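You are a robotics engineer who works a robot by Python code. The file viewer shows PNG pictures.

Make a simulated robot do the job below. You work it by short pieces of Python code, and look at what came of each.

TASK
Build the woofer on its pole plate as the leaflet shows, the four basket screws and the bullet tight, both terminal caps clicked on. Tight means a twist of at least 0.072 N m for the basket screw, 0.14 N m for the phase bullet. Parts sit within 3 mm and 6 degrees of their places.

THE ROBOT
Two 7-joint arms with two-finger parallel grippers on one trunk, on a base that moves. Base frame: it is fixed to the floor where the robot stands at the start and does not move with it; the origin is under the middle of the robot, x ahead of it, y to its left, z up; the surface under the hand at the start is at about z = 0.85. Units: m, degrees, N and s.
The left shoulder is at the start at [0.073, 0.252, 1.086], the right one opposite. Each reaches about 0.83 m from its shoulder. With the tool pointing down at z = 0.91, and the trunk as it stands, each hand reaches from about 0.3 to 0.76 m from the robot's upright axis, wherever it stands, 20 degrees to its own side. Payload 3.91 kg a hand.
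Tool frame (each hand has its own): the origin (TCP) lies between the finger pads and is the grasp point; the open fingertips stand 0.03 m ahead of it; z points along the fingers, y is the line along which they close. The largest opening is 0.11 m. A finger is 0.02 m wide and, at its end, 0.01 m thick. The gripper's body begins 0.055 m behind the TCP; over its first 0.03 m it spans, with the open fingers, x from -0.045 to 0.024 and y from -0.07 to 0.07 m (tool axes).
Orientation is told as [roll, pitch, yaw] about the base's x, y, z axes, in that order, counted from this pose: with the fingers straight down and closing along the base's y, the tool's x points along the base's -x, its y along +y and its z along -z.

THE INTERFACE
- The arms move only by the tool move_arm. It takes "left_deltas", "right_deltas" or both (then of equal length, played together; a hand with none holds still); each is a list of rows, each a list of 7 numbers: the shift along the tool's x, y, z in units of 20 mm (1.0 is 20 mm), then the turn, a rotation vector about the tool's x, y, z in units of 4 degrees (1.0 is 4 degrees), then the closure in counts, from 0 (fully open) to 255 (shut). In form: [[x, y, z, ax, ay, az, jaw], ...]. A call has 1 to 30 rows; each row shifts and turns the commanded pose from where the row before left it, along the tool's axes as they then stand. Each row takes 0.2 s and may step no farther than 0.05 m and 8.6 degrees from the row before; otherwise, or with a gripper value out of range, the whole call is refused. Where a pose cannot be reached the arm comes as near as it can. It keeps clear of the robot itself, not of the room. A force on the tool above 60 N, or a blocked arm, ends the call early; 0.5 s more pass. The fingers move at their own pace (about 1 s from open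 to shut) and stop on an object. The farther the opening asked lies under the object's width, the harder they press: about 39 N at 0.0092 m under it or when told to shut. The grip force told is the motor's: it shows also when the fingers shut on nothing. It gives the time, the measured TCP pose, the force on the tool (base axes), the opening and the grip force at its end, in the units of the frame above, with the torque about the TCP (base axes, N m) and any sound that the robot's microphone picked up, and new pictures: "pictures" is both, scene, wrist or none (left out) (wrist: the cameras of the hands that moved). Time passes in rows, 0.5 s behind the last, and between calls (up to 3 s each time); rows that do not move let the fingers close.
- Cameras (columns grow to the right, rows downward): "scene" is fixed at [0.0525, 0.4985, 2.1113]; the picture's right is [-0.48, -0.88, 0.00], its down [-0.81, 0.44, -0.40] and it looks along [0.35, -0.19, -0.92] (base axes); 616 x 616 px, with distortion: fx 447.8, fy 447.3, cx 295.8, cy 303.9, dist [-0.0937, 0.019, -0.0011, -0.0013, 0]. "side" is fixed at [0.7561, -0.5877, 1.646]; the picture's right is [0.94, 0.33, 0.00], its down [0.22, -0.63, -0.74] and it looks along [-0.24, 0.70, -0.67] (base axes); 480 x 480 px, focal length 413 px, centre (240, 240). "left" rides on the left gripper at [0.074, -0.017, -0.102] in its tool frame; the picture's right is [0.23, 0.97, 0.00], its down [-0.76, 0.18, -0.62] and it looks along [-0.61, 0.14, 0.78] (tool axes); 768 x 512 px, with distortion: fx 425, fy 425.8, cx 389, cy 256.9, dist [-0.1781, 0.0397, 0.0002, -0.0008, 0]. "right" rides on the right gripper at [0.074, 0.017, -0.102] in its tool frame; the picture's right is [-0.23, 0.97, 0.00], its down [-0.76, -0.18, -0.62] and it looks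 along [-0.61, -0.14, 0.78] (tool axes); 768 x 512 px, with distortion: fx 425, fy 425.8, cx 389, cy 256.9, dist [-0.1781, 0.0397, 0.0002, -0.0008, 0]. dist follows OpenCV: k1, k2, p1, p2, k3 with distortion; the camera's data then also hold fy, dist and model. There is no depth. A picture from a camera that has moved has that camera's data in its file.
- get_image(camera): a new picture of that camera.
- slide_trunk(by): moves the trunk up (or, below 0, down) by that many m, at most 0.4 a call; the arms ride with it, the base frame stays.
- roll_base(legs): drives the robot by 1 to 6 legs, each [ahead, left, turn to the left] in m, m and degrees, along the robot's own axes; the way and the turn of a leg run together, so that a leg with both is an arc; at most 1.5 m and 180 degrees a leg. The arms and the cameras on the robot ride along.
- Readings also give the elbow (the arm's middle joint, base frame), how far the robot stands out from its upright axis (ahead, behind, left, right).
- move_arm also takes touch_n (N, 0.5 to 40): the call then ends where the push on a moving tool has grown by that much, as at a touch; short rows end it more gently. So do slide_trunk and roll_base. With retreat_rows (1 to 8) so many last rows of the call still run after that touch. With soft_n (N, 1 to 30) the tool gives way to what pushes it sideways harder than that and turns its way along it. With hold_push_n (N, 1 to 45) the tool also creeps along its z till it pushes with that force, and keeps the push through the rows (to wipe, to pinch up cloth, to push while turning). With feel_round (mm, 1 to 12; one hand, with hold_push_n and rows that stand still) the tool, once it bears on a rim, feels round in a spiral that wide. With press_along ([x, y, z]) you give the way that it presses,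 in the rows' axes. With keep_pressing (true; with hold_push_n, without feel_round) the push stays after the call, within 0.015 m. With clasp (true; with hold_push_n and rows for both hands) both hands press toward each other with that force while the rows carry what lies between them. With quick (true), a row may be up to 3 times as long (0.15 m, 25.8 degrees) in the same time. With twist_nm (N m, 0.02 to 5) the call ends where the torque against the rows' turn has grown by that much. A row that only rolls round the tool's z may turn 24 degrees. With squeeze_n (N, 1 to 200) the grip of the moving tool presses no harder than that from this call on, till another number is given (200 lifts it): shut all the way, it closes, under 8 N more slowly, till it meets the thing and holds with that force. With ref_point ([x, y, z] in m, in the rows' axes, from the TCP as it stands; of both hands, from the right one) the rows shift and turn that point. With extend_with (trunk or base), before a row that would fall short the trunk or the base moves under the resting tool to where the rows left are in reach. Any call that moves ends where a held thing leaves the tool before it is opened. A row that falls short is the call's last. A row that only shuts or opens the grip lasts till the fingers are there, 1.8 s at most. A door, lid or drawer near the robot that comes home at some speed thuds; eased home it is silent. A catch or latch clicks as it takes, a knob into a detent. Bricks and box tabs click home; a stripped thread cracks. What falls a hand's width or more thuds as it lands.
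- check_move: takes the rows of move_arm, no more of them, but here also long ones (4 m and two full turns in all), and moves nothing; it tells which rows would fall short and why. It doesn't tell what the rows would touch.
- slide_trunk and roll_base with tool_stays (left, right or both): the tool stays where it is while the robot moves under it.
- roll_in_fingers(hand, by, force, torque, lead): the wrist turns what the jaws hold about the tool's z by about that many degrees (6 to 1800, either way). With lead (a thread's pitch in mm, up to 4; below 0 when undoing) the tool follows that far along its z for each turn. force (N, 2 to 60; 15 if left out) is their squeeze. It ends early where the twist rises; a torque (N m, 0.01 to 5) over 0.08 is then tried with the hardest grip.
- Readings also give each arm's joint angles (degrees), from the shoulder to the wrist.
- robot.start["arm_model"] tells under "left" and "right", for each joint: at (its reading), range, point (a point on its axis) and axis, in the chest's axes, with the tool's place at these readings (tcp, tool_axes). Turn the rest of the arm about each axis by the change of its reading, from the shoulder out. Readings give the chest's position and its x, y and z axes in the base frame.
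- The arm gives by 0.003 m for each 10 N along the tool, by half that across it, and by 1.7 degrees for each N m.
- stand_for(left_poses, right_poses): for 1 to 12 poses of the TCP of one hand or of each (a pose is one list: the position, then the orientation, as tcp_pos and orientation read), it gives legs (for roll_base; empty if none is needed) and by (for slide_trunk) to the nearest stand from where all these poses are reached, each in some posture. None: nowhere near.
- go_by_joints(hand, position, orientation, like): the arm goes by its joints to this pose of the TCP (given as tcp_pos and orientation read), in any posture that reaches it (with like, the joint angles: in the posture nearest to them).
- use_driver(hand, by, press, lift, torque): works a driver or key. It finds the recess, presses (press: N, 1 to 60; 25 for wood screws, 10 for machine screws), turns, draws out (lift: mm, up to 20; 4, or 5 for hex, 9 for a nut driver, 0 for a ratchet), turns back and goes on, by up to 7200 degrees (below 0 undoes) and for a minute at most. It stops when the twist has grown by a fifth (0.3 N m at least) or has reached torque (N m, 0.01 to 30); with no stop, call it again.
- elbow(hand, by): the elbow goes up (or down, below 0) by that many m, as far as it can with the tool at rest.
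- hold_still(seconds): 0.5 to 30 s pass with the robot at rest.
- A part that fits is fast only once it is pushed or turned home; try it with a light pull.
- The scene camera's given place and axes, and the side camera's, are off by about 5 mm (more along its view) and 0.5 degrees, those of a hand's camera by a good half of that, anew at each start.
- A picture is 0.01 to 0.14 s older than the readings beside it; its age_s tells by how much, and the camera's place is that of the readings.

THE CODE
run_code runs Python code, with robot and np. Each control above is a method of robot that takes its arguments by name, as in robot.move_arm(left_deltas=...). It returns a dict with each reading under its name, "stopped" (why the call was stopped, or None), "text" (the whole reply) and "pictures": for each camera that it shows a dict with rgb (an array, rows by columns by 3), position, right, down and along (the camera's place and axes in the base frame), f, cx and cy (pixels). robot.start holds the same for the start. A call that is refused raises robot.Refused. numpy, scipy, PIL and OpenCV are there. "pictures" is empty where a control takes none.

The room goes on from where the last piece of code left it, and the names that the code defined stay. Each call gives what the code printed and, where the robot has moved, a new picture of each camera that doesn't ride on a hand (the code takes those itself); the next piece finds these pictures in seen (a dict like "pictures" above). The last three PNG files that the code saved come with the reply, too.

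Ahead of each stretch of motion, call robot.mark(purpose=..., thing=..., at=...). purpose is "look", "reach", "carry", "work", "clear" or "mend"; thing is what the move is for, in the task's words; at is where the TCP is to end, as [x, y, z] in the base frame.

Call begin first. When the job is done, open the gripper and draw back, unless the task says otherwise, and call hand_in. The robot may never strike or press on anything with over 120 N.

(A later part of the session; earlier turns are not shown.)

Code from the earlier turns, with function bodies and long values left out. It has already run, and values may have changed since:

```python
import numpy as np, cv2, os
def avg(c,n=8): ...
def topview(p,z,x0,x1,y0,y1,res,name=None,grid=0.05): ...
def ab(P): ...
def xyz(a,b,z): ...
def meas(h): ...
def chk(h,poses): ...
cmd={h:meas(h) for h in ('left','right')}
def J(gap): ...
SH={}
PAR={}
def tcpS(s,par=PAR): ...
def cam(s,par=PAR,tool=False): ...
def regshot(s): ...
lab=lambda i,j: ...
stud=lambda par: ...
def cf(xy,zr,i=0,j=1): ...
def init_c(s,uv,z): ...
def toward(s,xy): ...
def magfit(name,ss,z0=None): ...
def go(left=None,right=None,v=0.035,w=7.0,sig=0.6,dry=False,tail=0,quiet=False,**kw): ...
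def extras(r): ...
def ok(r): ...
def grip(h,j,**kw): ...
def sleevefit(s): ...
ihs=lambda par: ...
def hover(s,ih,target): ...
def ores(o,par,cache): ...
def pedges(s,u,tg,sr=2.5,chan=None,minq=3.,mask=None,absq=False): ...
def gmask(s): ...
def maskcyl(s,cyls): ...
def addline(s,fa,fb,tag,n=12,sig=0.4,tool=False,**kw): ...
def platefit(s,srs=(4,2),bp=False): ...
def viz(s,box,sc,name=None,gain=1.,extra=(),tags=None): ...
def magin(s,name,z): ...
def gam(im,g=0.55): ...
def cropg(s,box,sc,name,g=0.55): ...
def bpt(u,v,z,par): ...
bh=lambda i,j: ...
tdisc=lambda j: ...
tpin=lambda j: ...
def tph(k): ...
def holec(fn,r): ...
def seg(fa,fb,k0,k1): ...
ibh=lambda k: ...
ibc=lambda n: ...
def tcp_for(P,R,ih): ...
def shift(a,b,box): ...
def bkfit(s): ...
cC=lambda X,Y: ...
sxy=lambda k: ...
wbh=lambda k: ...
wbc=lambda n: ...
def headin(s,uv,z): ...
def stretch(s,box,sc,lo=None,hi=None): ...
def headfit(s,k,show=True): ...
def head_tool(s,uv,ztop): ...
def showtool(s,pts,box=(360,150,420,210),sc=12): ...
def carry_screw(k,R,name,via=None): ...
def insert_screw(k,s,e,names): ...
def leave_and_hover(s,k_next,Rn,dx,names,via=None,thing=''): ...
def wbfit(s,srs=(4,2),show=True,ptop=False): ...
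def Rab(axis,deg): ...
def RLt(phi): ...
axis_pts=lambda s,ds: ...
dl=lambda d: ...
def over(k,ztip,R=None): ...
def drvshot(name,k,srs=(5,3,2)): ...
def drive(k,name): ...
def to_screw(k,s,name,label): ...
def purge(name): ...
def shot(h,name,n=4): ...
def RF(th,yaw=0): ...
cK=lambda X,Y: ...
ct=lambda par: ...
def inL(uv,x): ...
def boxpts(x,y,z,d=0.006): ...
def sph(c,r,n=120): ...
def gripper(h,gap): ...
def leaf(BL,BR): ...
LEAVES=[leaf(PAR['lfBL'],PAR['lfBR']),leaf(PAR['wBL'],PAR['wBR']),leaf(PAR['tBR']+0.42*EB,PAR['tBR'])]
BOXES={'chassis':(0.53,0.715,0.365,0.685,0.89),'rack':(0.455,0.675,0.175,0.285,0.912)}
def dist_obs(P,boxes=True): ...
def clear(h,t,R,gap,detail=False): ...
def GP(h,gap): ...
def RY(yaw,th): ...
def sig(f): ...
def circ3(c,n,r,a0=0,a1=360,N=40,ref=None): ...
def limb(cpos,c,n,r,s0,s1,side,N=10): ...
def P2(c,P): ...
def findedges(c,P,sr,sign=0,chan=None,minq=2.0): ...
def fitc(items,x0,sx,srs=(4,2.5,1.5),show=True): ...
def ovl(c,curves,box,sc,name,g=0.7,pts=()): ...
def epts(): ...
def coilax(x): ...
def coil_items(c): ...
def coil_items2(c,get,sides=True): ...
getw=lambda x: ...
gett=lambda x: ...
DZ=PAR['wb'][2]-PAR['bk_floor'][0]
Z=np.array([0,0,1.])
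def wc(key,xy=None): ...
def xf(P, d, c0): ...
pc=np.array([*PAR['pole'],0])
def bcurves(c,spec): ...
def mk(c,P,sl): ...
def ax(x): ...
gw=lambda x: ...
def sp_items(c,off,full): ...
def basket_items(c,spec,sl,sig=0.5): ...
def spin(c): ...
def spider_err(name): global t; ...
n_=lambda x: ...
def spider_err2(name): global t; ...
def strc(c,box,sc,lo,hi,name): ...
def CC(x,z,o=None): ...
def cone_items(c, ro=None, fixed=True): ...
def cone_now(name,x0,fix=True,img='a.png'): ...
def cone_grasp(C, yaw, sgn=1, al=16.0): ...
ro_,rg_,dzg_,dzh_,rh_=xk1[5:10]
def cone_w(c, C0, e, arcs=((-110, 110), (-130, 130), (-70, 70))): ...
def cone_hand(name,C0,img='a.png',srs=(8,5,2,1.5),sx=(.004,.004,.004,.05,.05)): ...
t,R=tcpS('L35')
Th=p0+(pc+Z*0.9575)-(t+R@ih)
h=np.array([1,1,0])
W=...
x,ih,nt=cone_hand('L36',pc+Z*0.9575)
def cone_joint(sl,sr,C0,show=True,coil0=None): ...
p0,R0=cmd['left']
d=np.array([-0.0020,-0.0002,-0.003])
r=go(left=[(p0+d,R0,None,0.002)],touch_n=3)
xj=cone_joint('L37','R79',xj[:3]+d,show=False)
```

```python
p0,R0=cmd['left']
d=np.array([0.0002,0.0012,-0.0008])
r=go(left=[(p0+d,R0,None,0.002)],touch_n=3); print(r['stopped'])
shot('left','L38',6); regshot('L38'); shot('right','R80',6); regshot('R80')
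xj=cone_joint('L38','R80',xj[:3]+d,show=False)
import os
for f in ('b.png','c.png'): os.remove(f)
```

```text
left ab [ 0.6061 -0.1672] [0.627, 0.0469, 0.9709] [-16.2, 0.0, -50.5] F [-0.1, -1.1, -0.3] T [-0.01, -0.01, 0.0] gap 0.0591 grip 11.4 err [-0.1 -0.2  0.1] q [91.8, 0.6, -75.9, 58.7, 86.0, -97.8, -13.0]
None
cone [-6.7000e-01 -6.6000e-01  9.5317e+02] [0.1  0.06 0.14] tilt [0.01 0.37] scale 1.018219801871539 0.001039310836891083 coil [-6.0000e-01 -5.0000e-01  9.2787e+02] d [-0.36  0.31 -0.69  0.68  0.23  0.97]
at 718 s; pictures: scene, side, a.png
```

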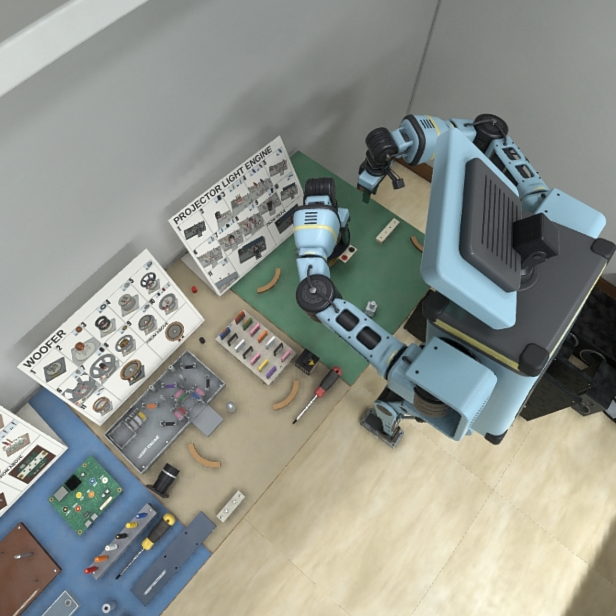

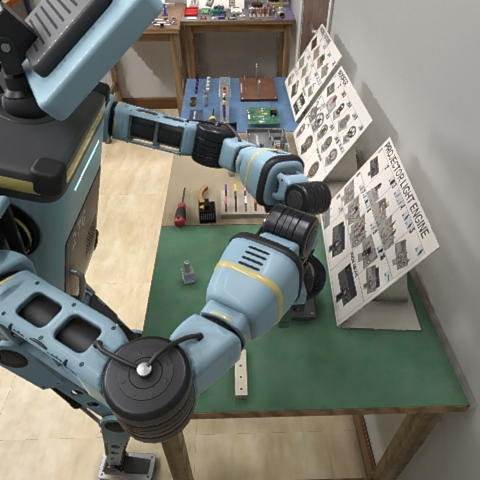

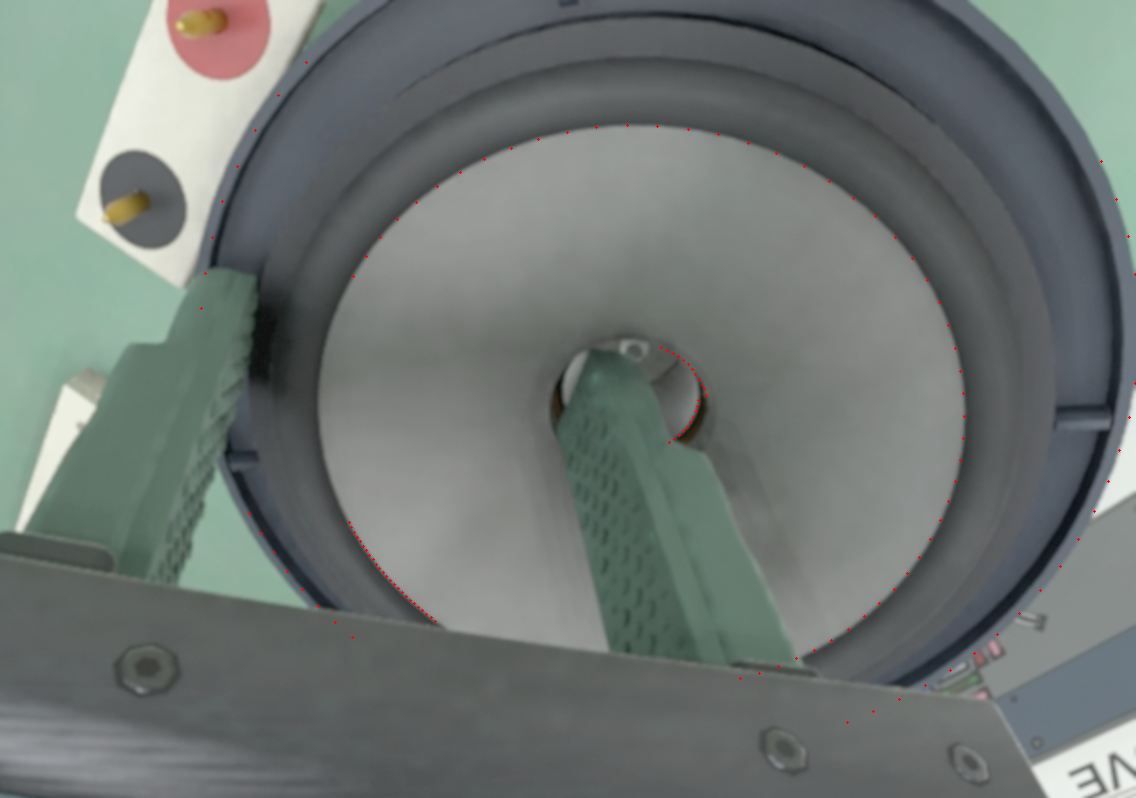

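```python
def rimfit(s,d0=np.zeros(3),spec=[('bk_rim',-140,-50),('bk_rim',40,72),('bk_rim',108,130)],srs=(6,3,2,1.5)):
    c=cam(s)
    its=[dict(c=c,tag=k,fn=(lambda P:lambda x:P+x)(P),chan=(0.2,0.7,0.1),sign=sg) for (k,P),sg in zip(bcurves(c,spec),[0]*9)]
    x,sd=fitc(its,d0,[.003]*3,srs=srs,show=True); return x,its
for s in ('L37','L38'):
    dl_,its=rimfit(s)
    t,R=tcpS(s)
    if s=='L37': ihK=R.T@(pc+np.array([-0.26e-3,-0.84e-3,0.95299])+np.array([-0.68,-0.27,0.33])*1e-3-t); print(ihK)
    print(s,dl_*1000,'cone rel',np.round((t+R@ihK-dl_-pc)*1000,2))
ovl(cam('L38'),[i['fn'](dl_) for i in its],(170,0,768,420),1.9,'a.png',g=0.55)
```

```text
bk_rim 11 mean 0.09 sd 0.42
   bk_rim 6 mean 0.13 sd 0.41
   bk_rim 7 mean -0.05 sd 0.08
[0.00022719 0.03563424 0.00905501]
L37 [-0.61957672 -0.28784389  0.39054385] cone rel [-3.2000e-01 -8.2000e-01  9.5293e+02]
   bk_rim 13 mean 0.06 sd 0.35
   bk_rim 7 mean 0.20 sd 0.46
   bk_rim 7 mean -0.17 sd 0.27
L38 [-1.30768542 -0.34045356  1.0822691 ] cone rel [9.0000e-02 1.3000e-01 9.5177e+02]
at 718 s; pictures: a.png
```

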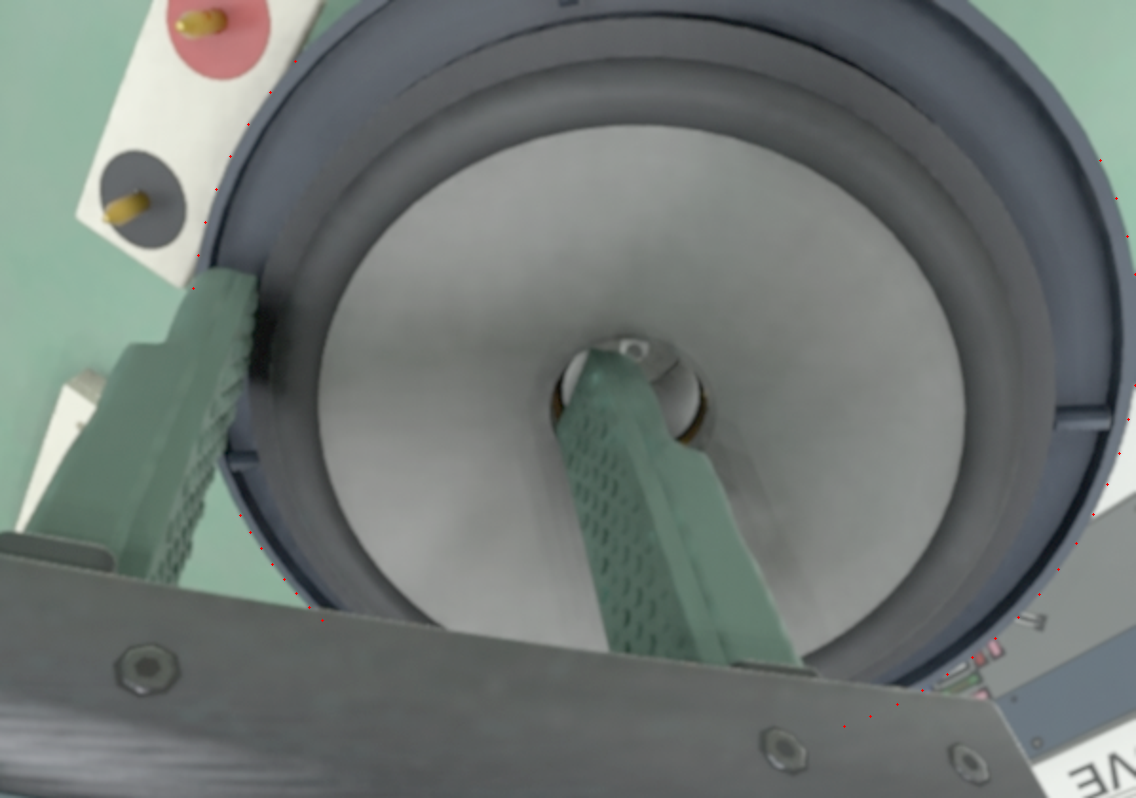

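```python
p0,R0=cmd['left']
r=go(left=[(p0+[0,0.0003,-0.009],R0,None,0.0015)],touch_n=3); print(r['stopped'])
shot('left','L39',6); regshot('L39'); shot('right','R81',6); regshot('R81')
dl_,its=rimfit('L39'); t,R=tcpS('L39')
print(dl_*1000,'cone rel',np.round((t+R@ihK-dl_-pc)*1000,2))
ovl(cam('L39'),[i['fn'](dl_) for i in its]+[circ3(t+R@ihK,R@nt,rg_*1.015,N=60)],(170,0,768,420),1.9,'a.png',g=0.55)
cropg('R81',(500,0,768,280),3.5,'b.png',g=0.6)
```

```text
STOPPED: stopped in row 7 (left hand): the force on the tool changed by as much as was asked; the commanded pose now lies on the row's line, as far along as the tool got 
TEXT: ["stopped in row 7 (left hand): the force on the tool changed by as much as was asked; the commanded pose now lies on the row's line, as far along as the tool got"]
left ab [ 0.6075 -0.1662] [0.628, 0.0483, 0.9666] [-16.1, 0.1, -50.5] F [0.6, 0.5, 0.7] T [0.04, -0.01, 0.01] gap 0.0591 grip 11.2 err [0. 0. 0.] q [91.4, 0.7, -76.0, 58.7, 85.6, -97.5, -13.2]
stopped in row 7 (left hand): the force on the tool changed by as much as was asked; the commanded pose now lies on the row's line, as far along as the tool got
   bk_rim 9 mean -0.07 sd 0.70
   bk_rim 7 mean 0.13 sd 0.66
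   bk_rim 6 mean -0.09 sd 0.31
[-1.00243734  0.82374293 -1.18091457] cone rel [6.8000e-01 4.4000e-01 9.4917e+02]
at 720 s; pictures: scene, side, a.png, b.png
```

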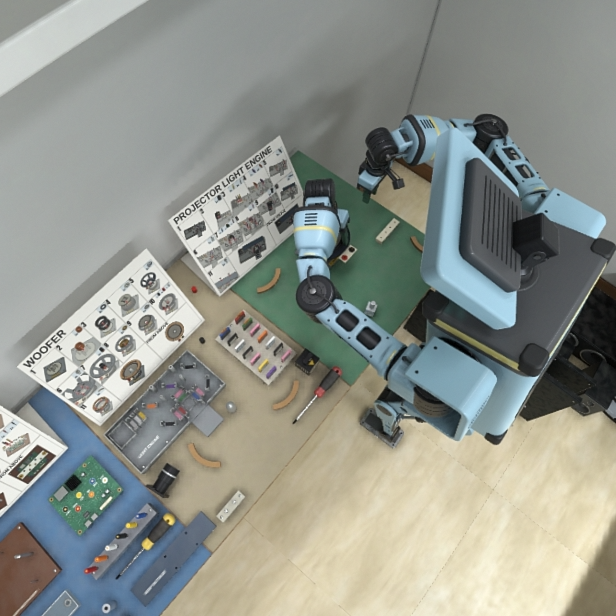

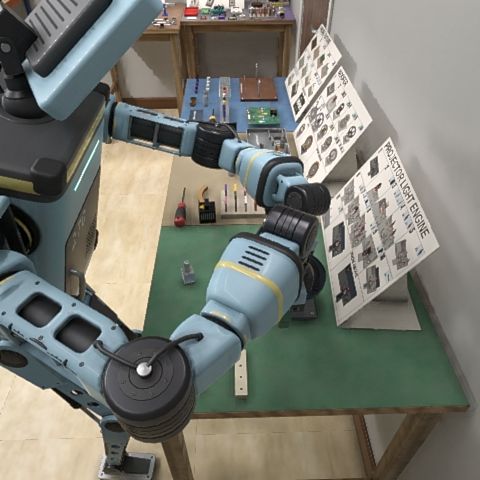

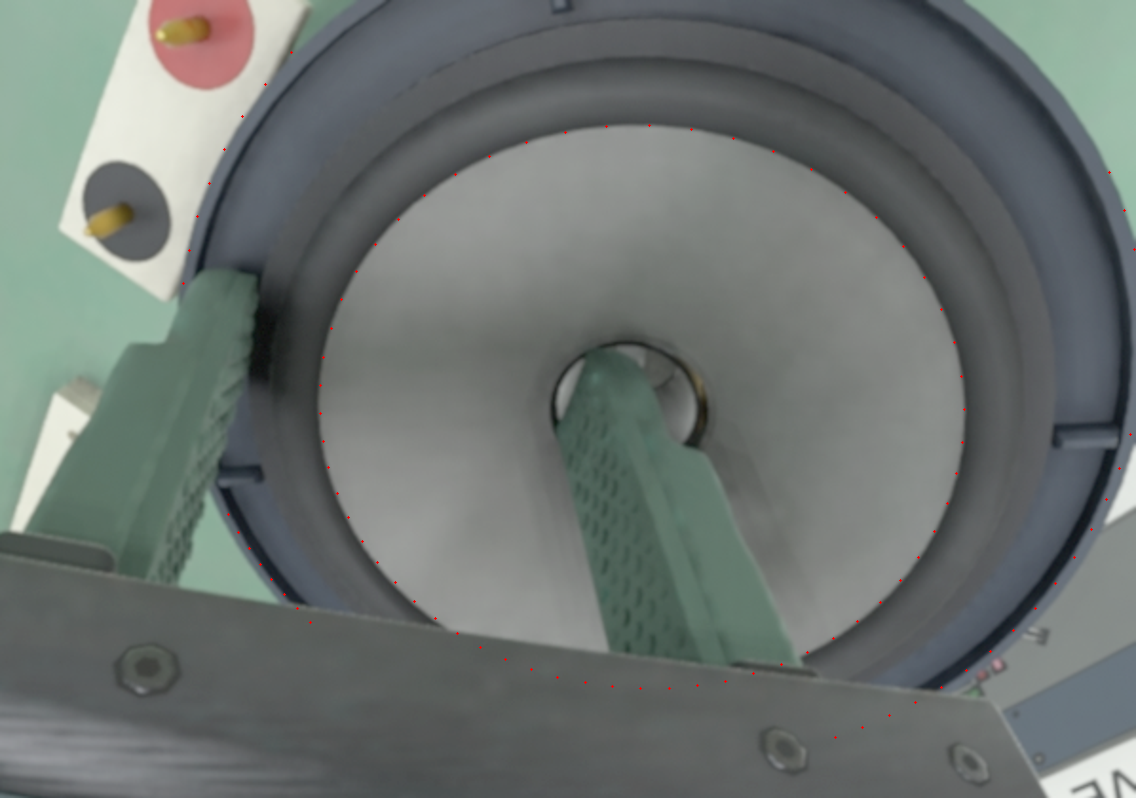

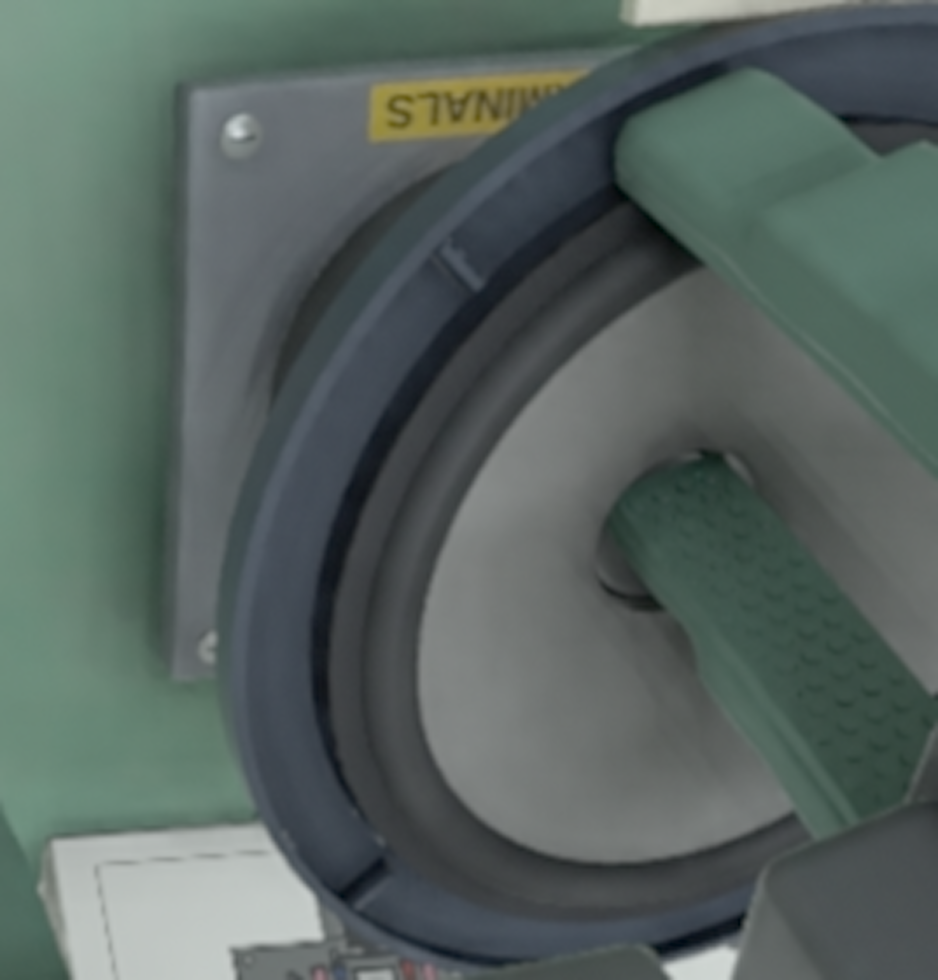

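```python
dl_,its=rimfit('L39',np.array([-1.5,-0.5,1.0])*1e-3,srs=(3,2,1.5)); t,R=tcpS('L39')
print(dl_*1000,'cone rel',np.round((t+R@ihK-dl_-pc)*1000,2))
robot.mark(purpose='clear',thing='cone',at=(t+Z*0.05).tolist())
r=grip('left',J(0.0635))
shot('left','L40',6); regshot('L40'); shot('right','R82',6); regshot('R82')
cropg('L40',(170,0,768,420),1.9,'a.png',g=0.55)
cropg('R82',(500,0,768,280),3.5,'b.png',g=0.6)
```

```text
bk_rim 11 mean 0.03 sd 0.46
   bk_rim 2 mean 0.29 sd 0.11
   bk_rim 6 mean -0.16 sd 0.20
[-1.39423468 -0.64224741 -0.14970345] cone rel [  1.08   1.9  948.14]
left ab [ 0.6075 -0.1662] [0.628, 0.0483, 0.9667] [-16.1, 0.1, -50.5] F [0.4, 0.1, -0.5] T [0.04, -0.01, -0.03] gap 0.0632 grip 0.1 err [0.  0.  0.1] q [91.4, 0.7, -76.0, 58.8, 85.6, -97.5, -13.2]
at 721 s; pictures: scene, side, a.png, b.png
```

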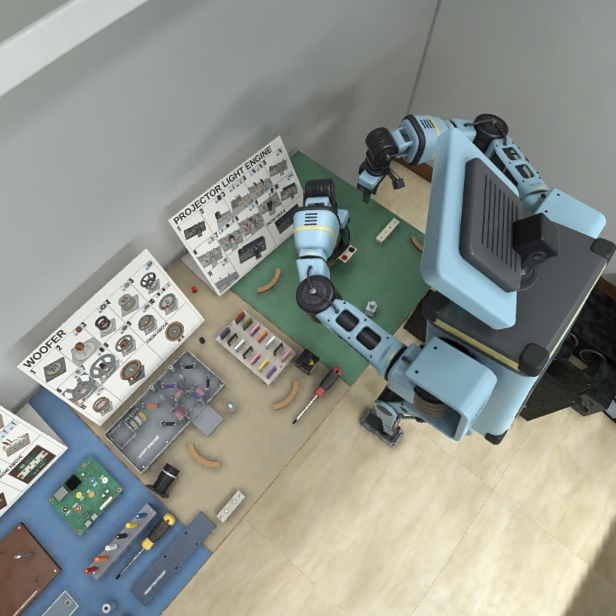

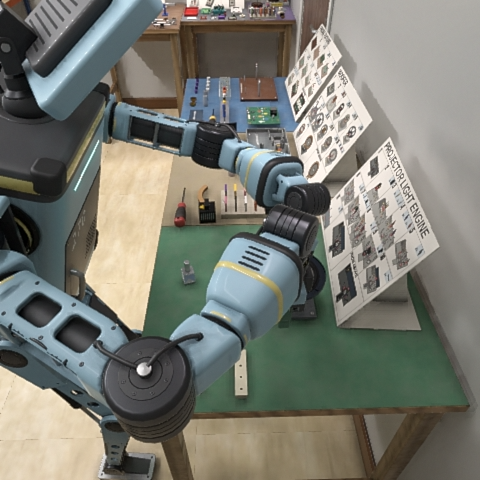

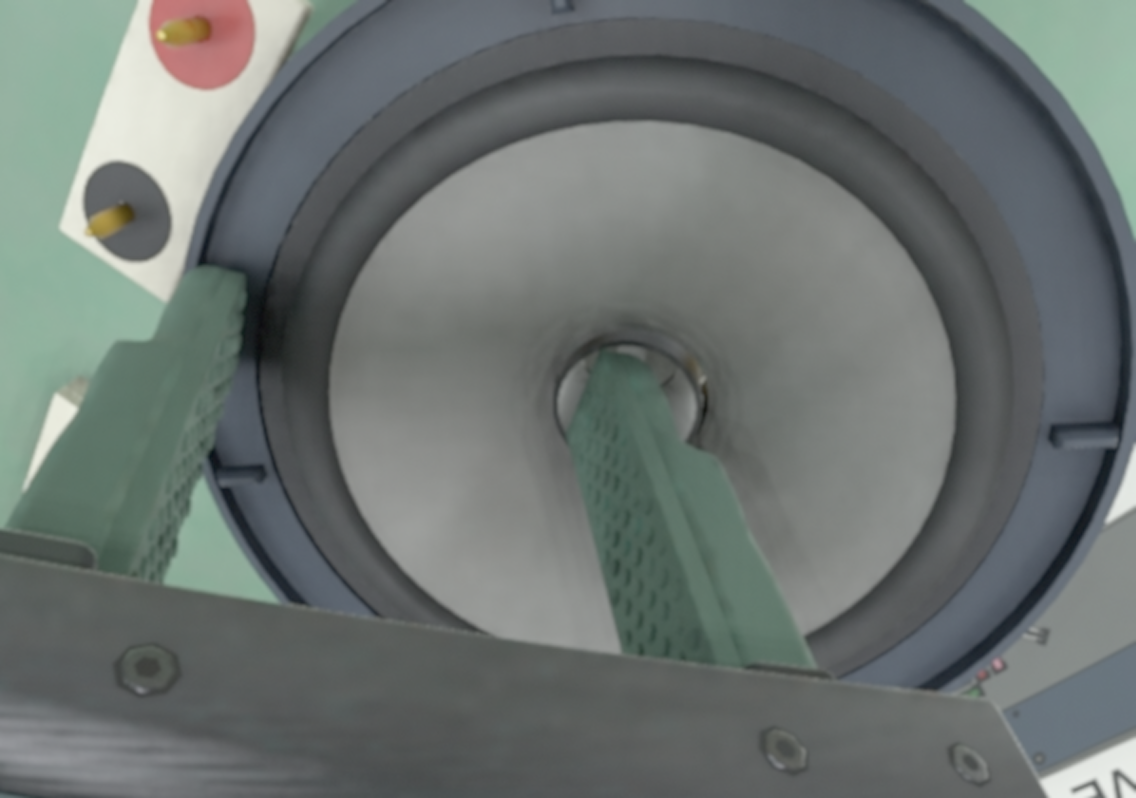

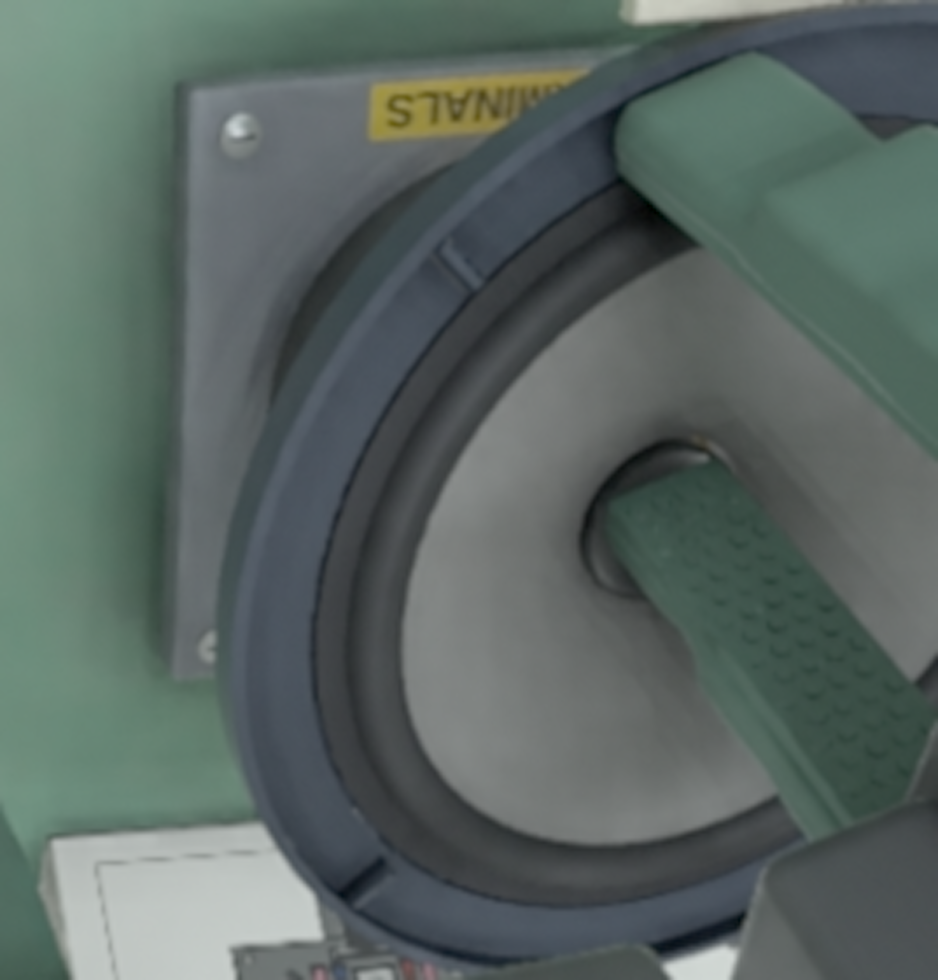

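```python
c=cam('L40'); t,R=tcpS('L40')
n3=lambda x:np.array([x[3],x[4],1.])/np.linalg.norm([x[3],x[4],1])
ref=c['position']-pc
its=[dict(c=c,tag='g',fn=(lambda a:lambda x:circ3(x[:3]+n3(x)*dzg_+x[5:8],n3(x),rg_*1.015,*a,25,ref))(a)) for a in [(-50,55),(-150,-50),(60,140)]]
its+=[dict(c=c,tag=k,fn=(lambda P:lambda x:P+x[5:8])(P),chan=(0.2,0.7,0.1),k=0.5) for k,P in bcurves(c,[('bk_rim',-135,-50),('bk_rim',35,68),('bk_rim',112,128)])]
x,sd=fitc(its,[*(pc+Z*0.9427),0,0,-0.0014,-0.0006,0],[.002]*3+[.03]*2+[.001]*3,srs=(6,4,2.5,2)); print((x[:3]-pc)*1000,np.degrees(x[3:5]),x[5:]*1000)
ovl(c,[i['fn'](x) for i in its],(170,0,768,420),1.9,'a.png',g=0.55)
print([k for k in SH if k[0] in 'SD'])
print(SH['S4'].keys() if isinstance(SH['S4'],dict) else type(SH['S4']))
cs5=avg('scene',8); cd5=avg('side',8)
def withcal(base,new):
    c=dict(cam(base)); c['rgb']=new['rgb']; return c
cS5=withcal('S4',cs5); cD5=withcal('D3',cd5)
topview(cS5,0.853,0.15,0.80,-0.30,0.80,0.001,'b.png',0.05)
topview(cD5,0.853,0.38,0.62,-0.32,-0.10,0.00025,'c.png',0.02)
```

```text
g 25 mean 0.00 sd 0.10
   g 21 mean 0.00 sd 0.09
   g 25 mean -0.00 sd 0.06
   bk_rim 11 mean 0.01 sd 0.44
   bk_rim 1 mean 0.79 sd 0.00
   bk_rim 7 mean -0.15 sd 0.23
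[  1.03081434   1.83608551 943.00277712] [ 0.04578423 -0.0311726 ] [-1.25723834 -0.7082021  -0.16086569]
['S0', 'D0', 'S1', 'D1', 'S2', 'D2', 'S3', 'S4', 'D3']
dict_keys(['position', 'right', 'down', 'along', 'f', 'cx', 'cy', 'fy', 'dist', 'model', 'age_s', 'rgb', 'rgbf', 'cam'])
at 721 s; pictures: a.png, b.png, c.png
```

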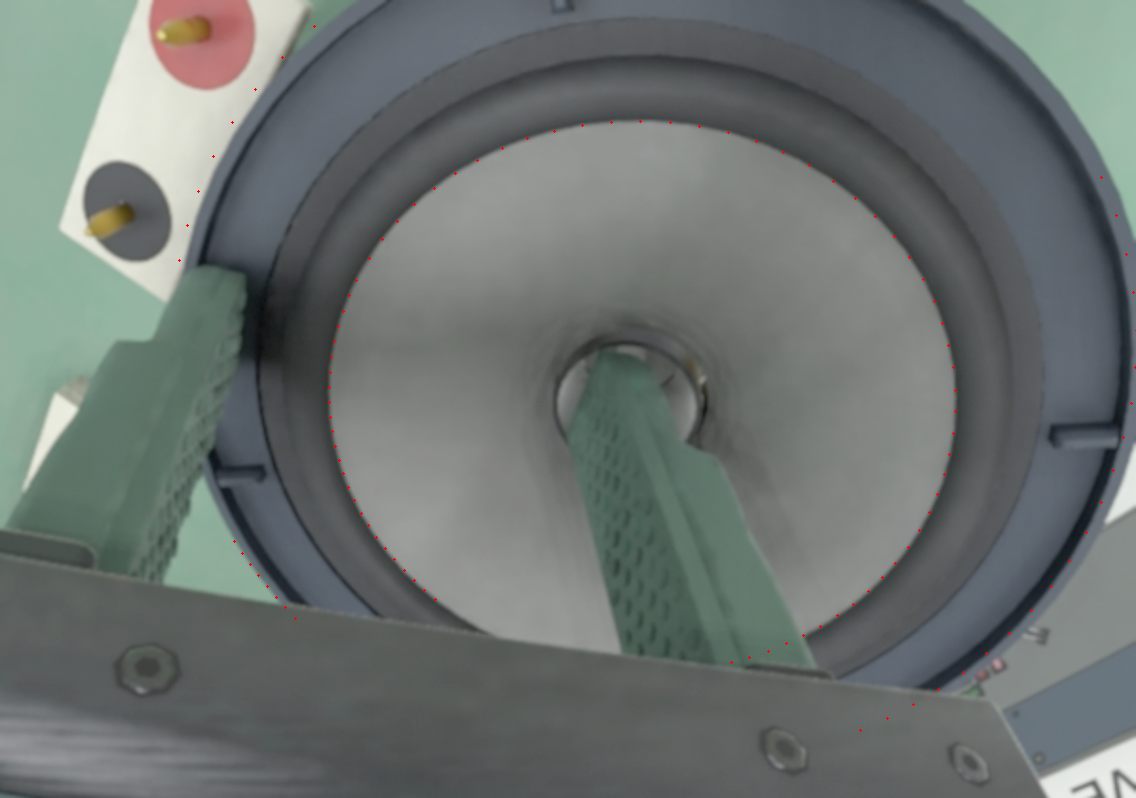

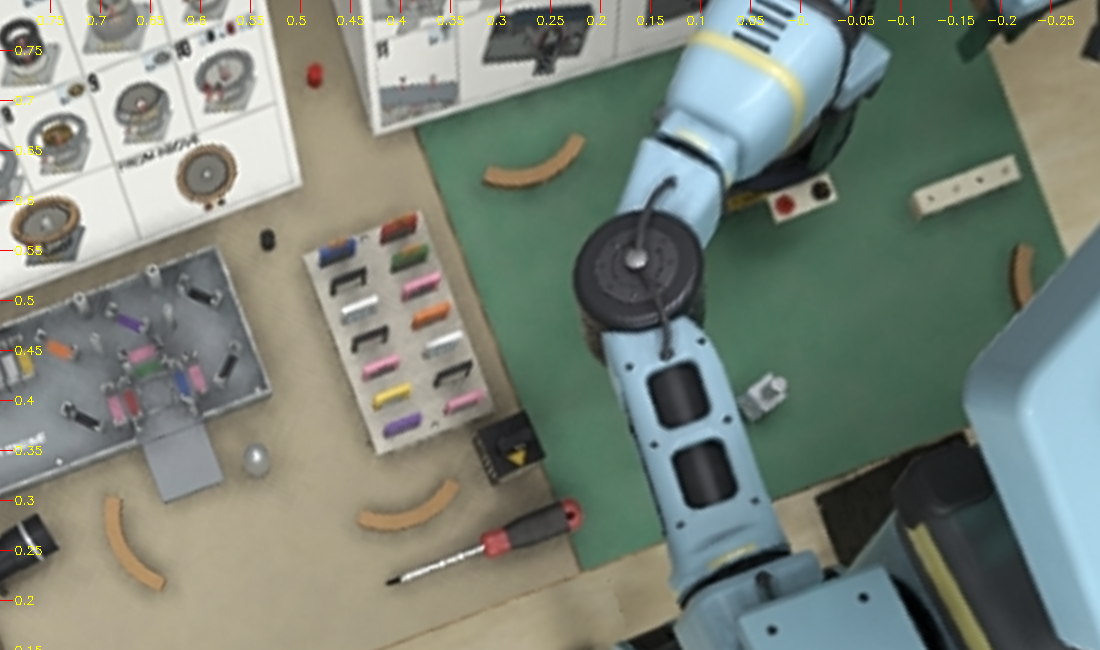

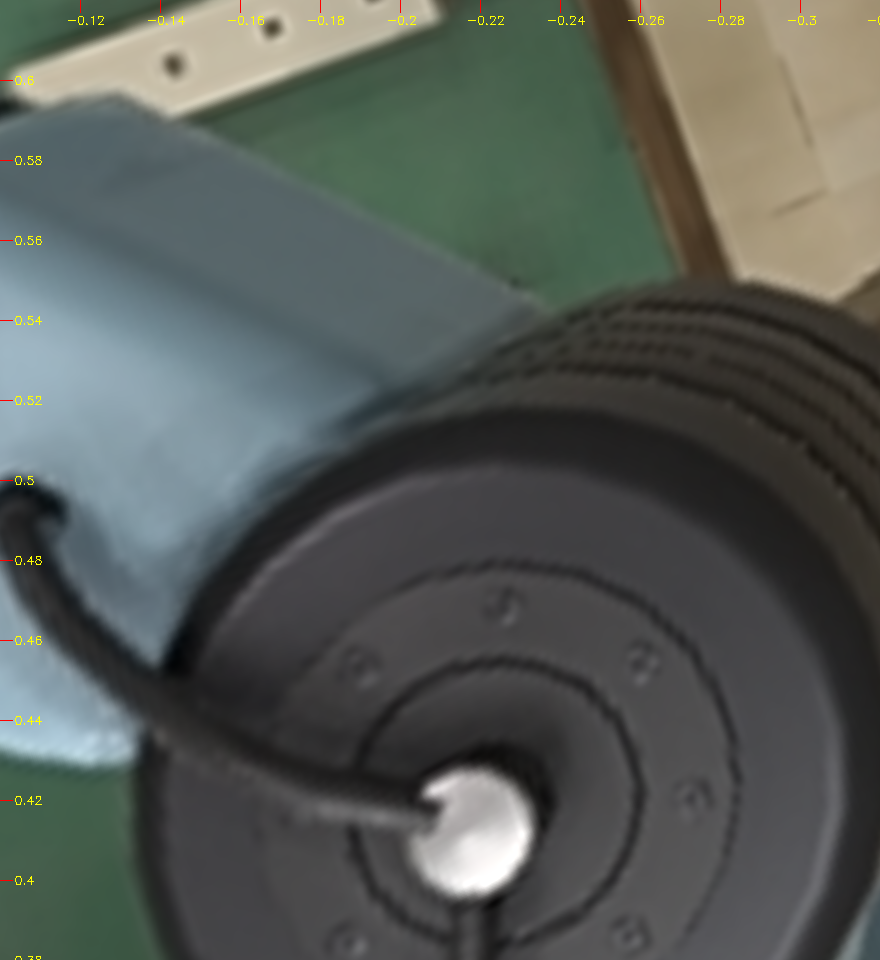

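```python
from PIL import Image
ims=[]
for c,(x0,y0) in ((cam('D3'),(0.49,-0.22)),(cS5,(0.635,0.265)),(cS5,(0.29,0.39)),(cS5,(0.26,0.67))):
    topview(c,0.854,x0-0.075,x0+0.075,y0-0.075,y0+0.075,0.0003,'t.png',0.02); ims.append(Image.open('t.png').copy())
W_=Image.new('RGB',(1000,1000))
for i,im in enumerate(ims): W_.paste(im,((i%2)*500,(i//2)*500))
W_.save('a.png'); os.remove('t.png')
```

```text
at 721 s; pictures: a.png
```

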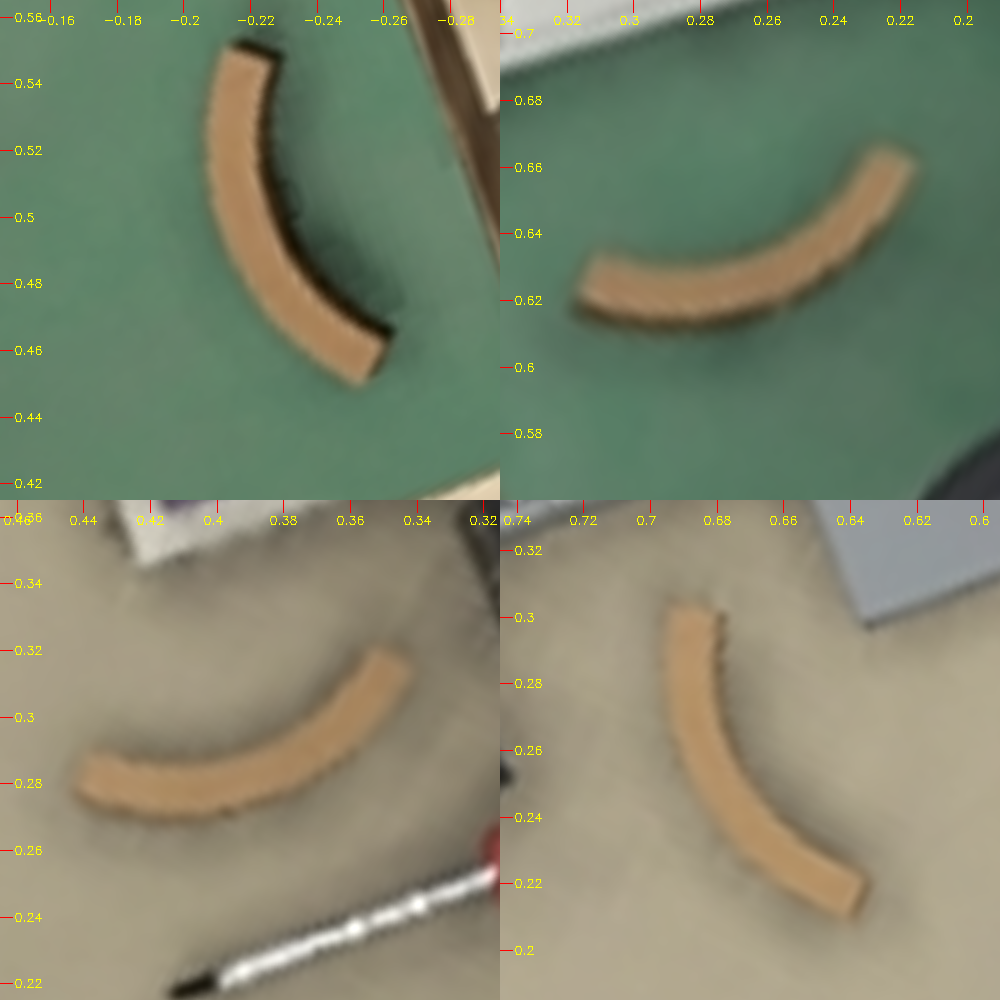

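```python
def gk(e1,e2,sgn):
    e1=np.array(e1);e2=np.array(e2);m=(e1+e2)/2;d=e1-e2;L=np.linalg.norm(d);n=np.array([-d[1],d[0]])/L*sgn
    Rm=0.073;s=Rm-np.sqrt(Rm**2-L*L/4);return m+n*s,np.degrees(np.arctan2(n[1],n[0]))-19.7,L
GK={1:gk((0.5475,-0.2205),(0.456,-0.2565),1),2:gk((0.626,0.3125),(0.663,0.221),1),3:gk((0.2825,0.440),(0.3175,0.346),1),4:gk((0.3025,0.6865),(0.216,0.638),1)}
for k,v in GK.items(): print(k,v,ab(np.r_[v[0],0]))
wby=float(PAR['wby'][0]); U=np.array([np.cos(wby),np.sin(wby),0]); V=np.array([-U[1],U[0],0]); wb=np.array([*PAR['wb'][:2],0])
TK=wb-U*PAR['term'][0]-V*PAR['term'][1]; TR=wb-U*PAR['term'][0]+V*PAR['term'][1]; print(ab(TK),ab(TR),PAR['term'][2:]+DZ)
crt=cam('R82',tool=True)
for P,yw in ((xyz(0.47,-0.35,1.05),20),(xyz(0.46,-0.36,1.06),5),(xyz(0.48,-0.345,1.03),15)):
    R=RY(yw,0); print(P2(crt,np.array([R.T@(q+Z*0.952-P) for q in (TK,TR,pc)])).round())
capk=np.array([*PAR['capk'],0]);capr=np.array([*PAR['capr'],0])
Tk=capk+Z*(0.858+0.0298)
print(clear('left',Tk,RY(0,0),0.024,True))
print(LEAVES); print(BOXES)
best=[]
for yw in (-172,-180,-160,-190,0,10,-10):
  for th in (35,40,45,50,55,60,65):
    R=RY(yw,th if abs(yw)<90 else -th)
    for dz,dd in ((0.864,0.024),(0.866,0.025),(0.862,0.024)):
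        T=capr+Z*dz-R[:,2]*dd
        best.append((round(clear('left',T,R,0.021)*1000,1),yw,th,dz,dd))
best.sort(reverse=True); print(best[:25]); print([b for b in best if abs(b[1])<90][:8])
```

```text
1 (array([ 0.49477986, -0.22078423]), np.float64(91.7767909795404), np.float64(0.09832725969943429)) [ 0.3914 -0.3746]
2 (array([0.62669372, 0.25954965]), np.float64(-177.68299123204739), np.float64(0.0986977709981335)) [0.6775 0.0331]
3 (array([0.28129906, 0.38603688]), np.float64(-179.27766697527656), np.float64(0.10030453628824575)) [0.395  0.2686]
4 (array([0.24975036, 0.67919265]), np.float64(99.57907221417723), np.float64(0.09916904759046544)) [0.4641 0.5553]
[ 0.5417 -0.1764] [ 0.5408 -0.1402] [0.94337889 0.95195714]
[[638. 264.]
 [681. 267.]
 [604. 357.]]
[[689. 210.]
 [736. 203.]
 [677. 309.]]
[[670. 253.]
 [718. 253.]
 [638. 355.]]
{'fing': 16, 'rail': 31, 'box': 45, 'flange': 71, 'motor': 89, 'cam': 64}
[{'O': array([0.66408687, 0.42700735, 0.85      ]), 'u': array([ 0.2828053 , -0.95917734,  0.        ]), 'L': np.float64(0.420685895928475), 'n': array([-0.83352511, -0.2457578 ,  0.495     ]), 'up': array([0.47479278, 0.13998862, 0.869     ])}, {'O': array([0.46867146, 0.89227277, 0.85      ]), 'u': array([ 0.34388786, -0.93901072,  0.        ]), 'L': np.float64(0.42004820757891204), 'n': array([-0.81600032, -0.29883855,  0.495     ]), 'up': array([0.46481031, 0.17022449, 0.869     ])}, {'O': array([0.31214529, 1.38887765, 0.85      ]), 'u': array([ 0.33709526, -0.94147054,  0.        ]), 'L': np.float64(0.4200000000000001), 'n': array([-0.8181379 , -0.29293578,  0.495     ]), 'up': array([0.46602792, 0.16686215, 0.869     ])}]
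{'chassis': (0.53, 0.715, 0.365, 0.685, 0.89), 'rack': (0.455, 0.675, 0.175, 0.285, 0.912)}
[(3.7, -180, 55, 0.866, 0.025), (3.4, -172, 45, 0.866, 0.025), (3.3, -172, 50, 0.864, 0.024), (3.2, -172, 50, 0.866, 0.025), (2.9, -172, 55, 0.864, 0.024), (2.9, -172, 50, 0.862, 0.024), (2.7, -172, 55, 0.866, 0.025), (2.4, -172, 55, 0.862, 0.024), (1.8, -180, 55, 0.864, 0.024), (1.4, -172, 45, 0.864, 0.024), (0.8, -180, 55, 0.862, 0.024), (0.7, -180, 50, 0.866, 0.025), (0.4, -172, 45, 0.862, 0.024), (-0.4, -172, 60, 0.866, 0.025), (-0.4, -180, 60, 0.866, 0.025), (-0.7, -172, 40, 0.866, 0.025), (-0.8, 10, 35, 0.866, 0.025), (-1.2, -172, 40, 0.864, 0.024), (-1.2, -172, 40, 0.862, 0.024), (-1.3, -180, 50, 0.864, 0.024), (-2.0, 10, 35, 0.864, 0.024), (-2.0, -172, 35, 0.866, 0.025), (-2.1, -172, 35, 0.864, 0.024), (-2.1, -172, 35, 0.862, 0.024), (-2.2, -180, 50, 0.862, 0.024)]
[(-0.8, 10, 35, 0.866, 0.025), (-2.0, 10, 35, 0.864, 0.024), (-2.4, 10, 40, 0.864, 0.024), (-2.4, 10, 40, 0.862, 0.024), (-3.0, 10, 40, 0.866, 0.025), (-3.0, 10, 35, 0.862, 0.024), (-6.2, 0, 35, 0.866, 0.025), (-6.2, 0, 35, 0.864, 0.024)]
at 721 s; pictures: none, as the robot has not moved
```

```python
cmd['left']=meas('left'); p0,R0=cmd['left']
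RV=RY(0,0)
WL=[(p0+Z*0.035,R0,None,0.012),(p0+Z*0.07+0.03*V,R0,None,0.025),(xyz(0.69,0.27,1.0),RV,J(0.024),0.045),(Tk+Z*0.06,RV,J(0.024),0.025),(Tk+Z*0.035,RV,J(0.024),0.012)]
WR=[(xyz(0.46,-0.36,1.055),RY(8,0),None,0.02)]
print(chk('left',[(w[0],w[1]) for w in WL]),chk('right',[(w[0],w[1]) for w in WR]))
robot.mark(purpose='reach',thing='black terminal cap',at=Tk.tolist())
r=go(left=WL,right=WR); print(r['stopped'])
shot('left','L41',6); regshot('L41'); shot('right','R83',6); regshot('R83')
cropg('L41',(0,0,768,512),1.5,'a.png',g=0.7)
cropg('R83',(400,80,768,400),3,'b.png',g=0.6)
```

```text
every row is in reach every row is in reach
left ab [0.6994 0.3135] [0.5528, 0.5309, 0.9247] [0.0, -0.1, 19.5] F [-0.9, -0.8, 0.1] T [0.01, -0.02, 0.01] gap 0.0241 grip 0.0 err [-2.   0.4  1.9] q [87.1, 41.3, -69.0, 48.9, 74.0, -86.3, 5.2]
right ab [ 0.4586 -0.3582] [0.5525, -0.1826, 1.058] [0.0, 0.0, 27.4] F [-0.5, -0.1, 0.9] T [0.03, -0.02, 0.0] gap 0.0306 grip 0.1 err [-1.9  1.3  3. ] q [100.9, 54.6, -77.9, 129.8, -87.6, 97.9, -112.6]
None
at 725 s; pictures: scene, side, a.png, b.png
```

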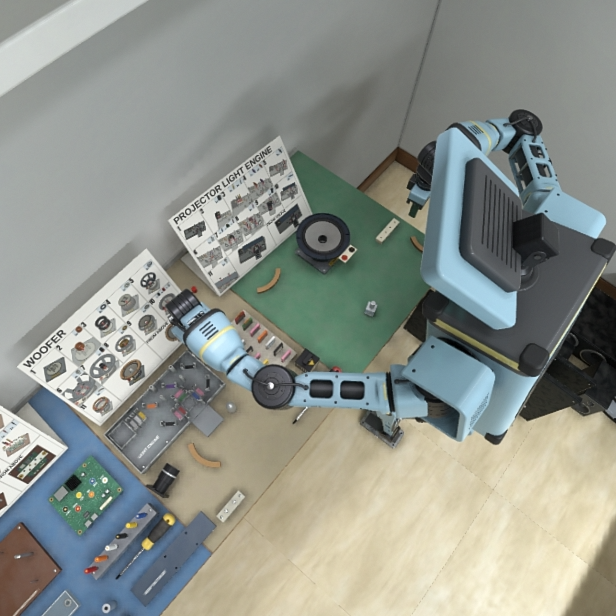

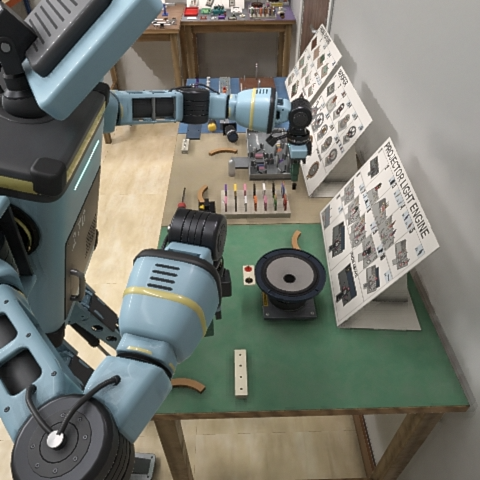

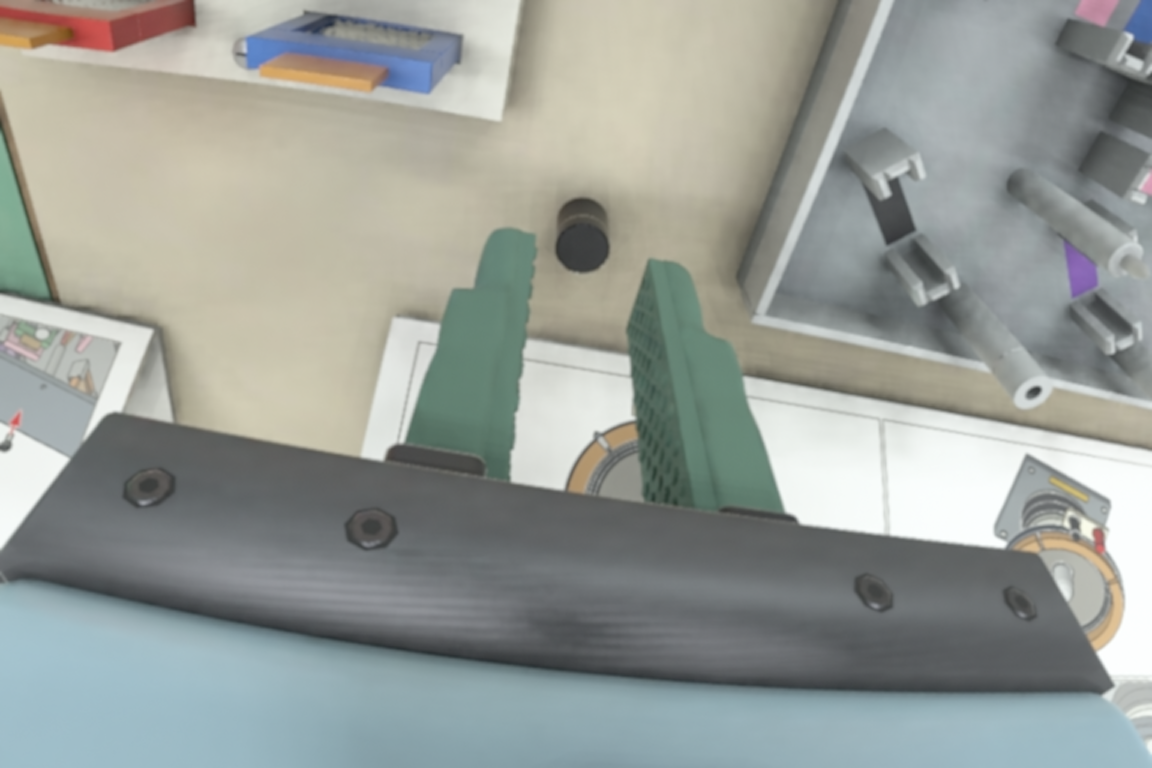

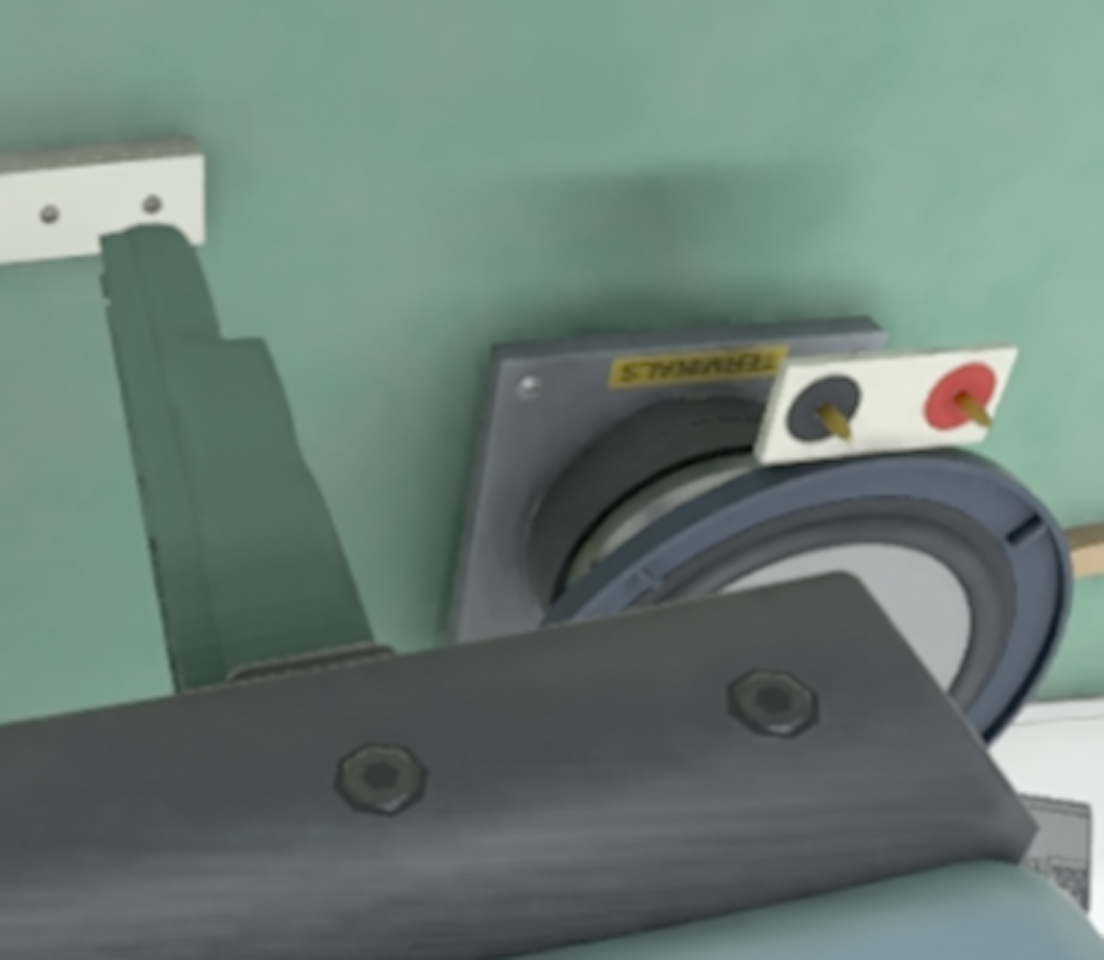

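```python
c=cam('L41'); t,R=tcpS('L41'); cpos=c['position']
def cap_items(c,get,arcs=dict(top=(95,265),bot=(-75,75)),s=(0.003,0.016)):
    cpos=c['position']
    def F(k):
        def f(x):
            b,n,r,H=get(x); ref=cpos-b
            return {'top':lambda:circ3(b+n*H,n,r,*arcs['top'],20,ref),'bot':lambda:circ3(b,n,r,*arcs['bot'],20,ref),'l':lambda:limb(cpos,b,n,r,*s,1,8),'r':lambda:limb(cpos,b,n,r,*s,-1,8)}[k]()
        return f
    return [dict(c=c,tag=k,fn=F(k)) for k in ('top','bot','l','r')]
getc=lambda x:(x[:3],Z,x[3],x[4])
its=cap_items(c,getc)
x,sd=fitc(its,[*PAR['capk'],0.8498,0.0068,0.0205],[.003,.003,.0005,.001,.003]); print(np.round(x*1000,2),np.round(sd*1000,2)); xck=x
ovl(c,[i['fn'](x) for i in its],(350,120,430,200),12,'a.png',g=0.45)
```

```text
top 20 mean -0.00 sd 0.14
   bot 20 mean 0.04 sd 0.13
   l 8 mean -0.26 sd 0.52
   r 6 mean -0.04 sd 0.58
[557.07 533.25 849.83   7.27  18.32] [0.21 0.14 0.5  0.07 0.34]
at 725 s; pictures: a.png
```

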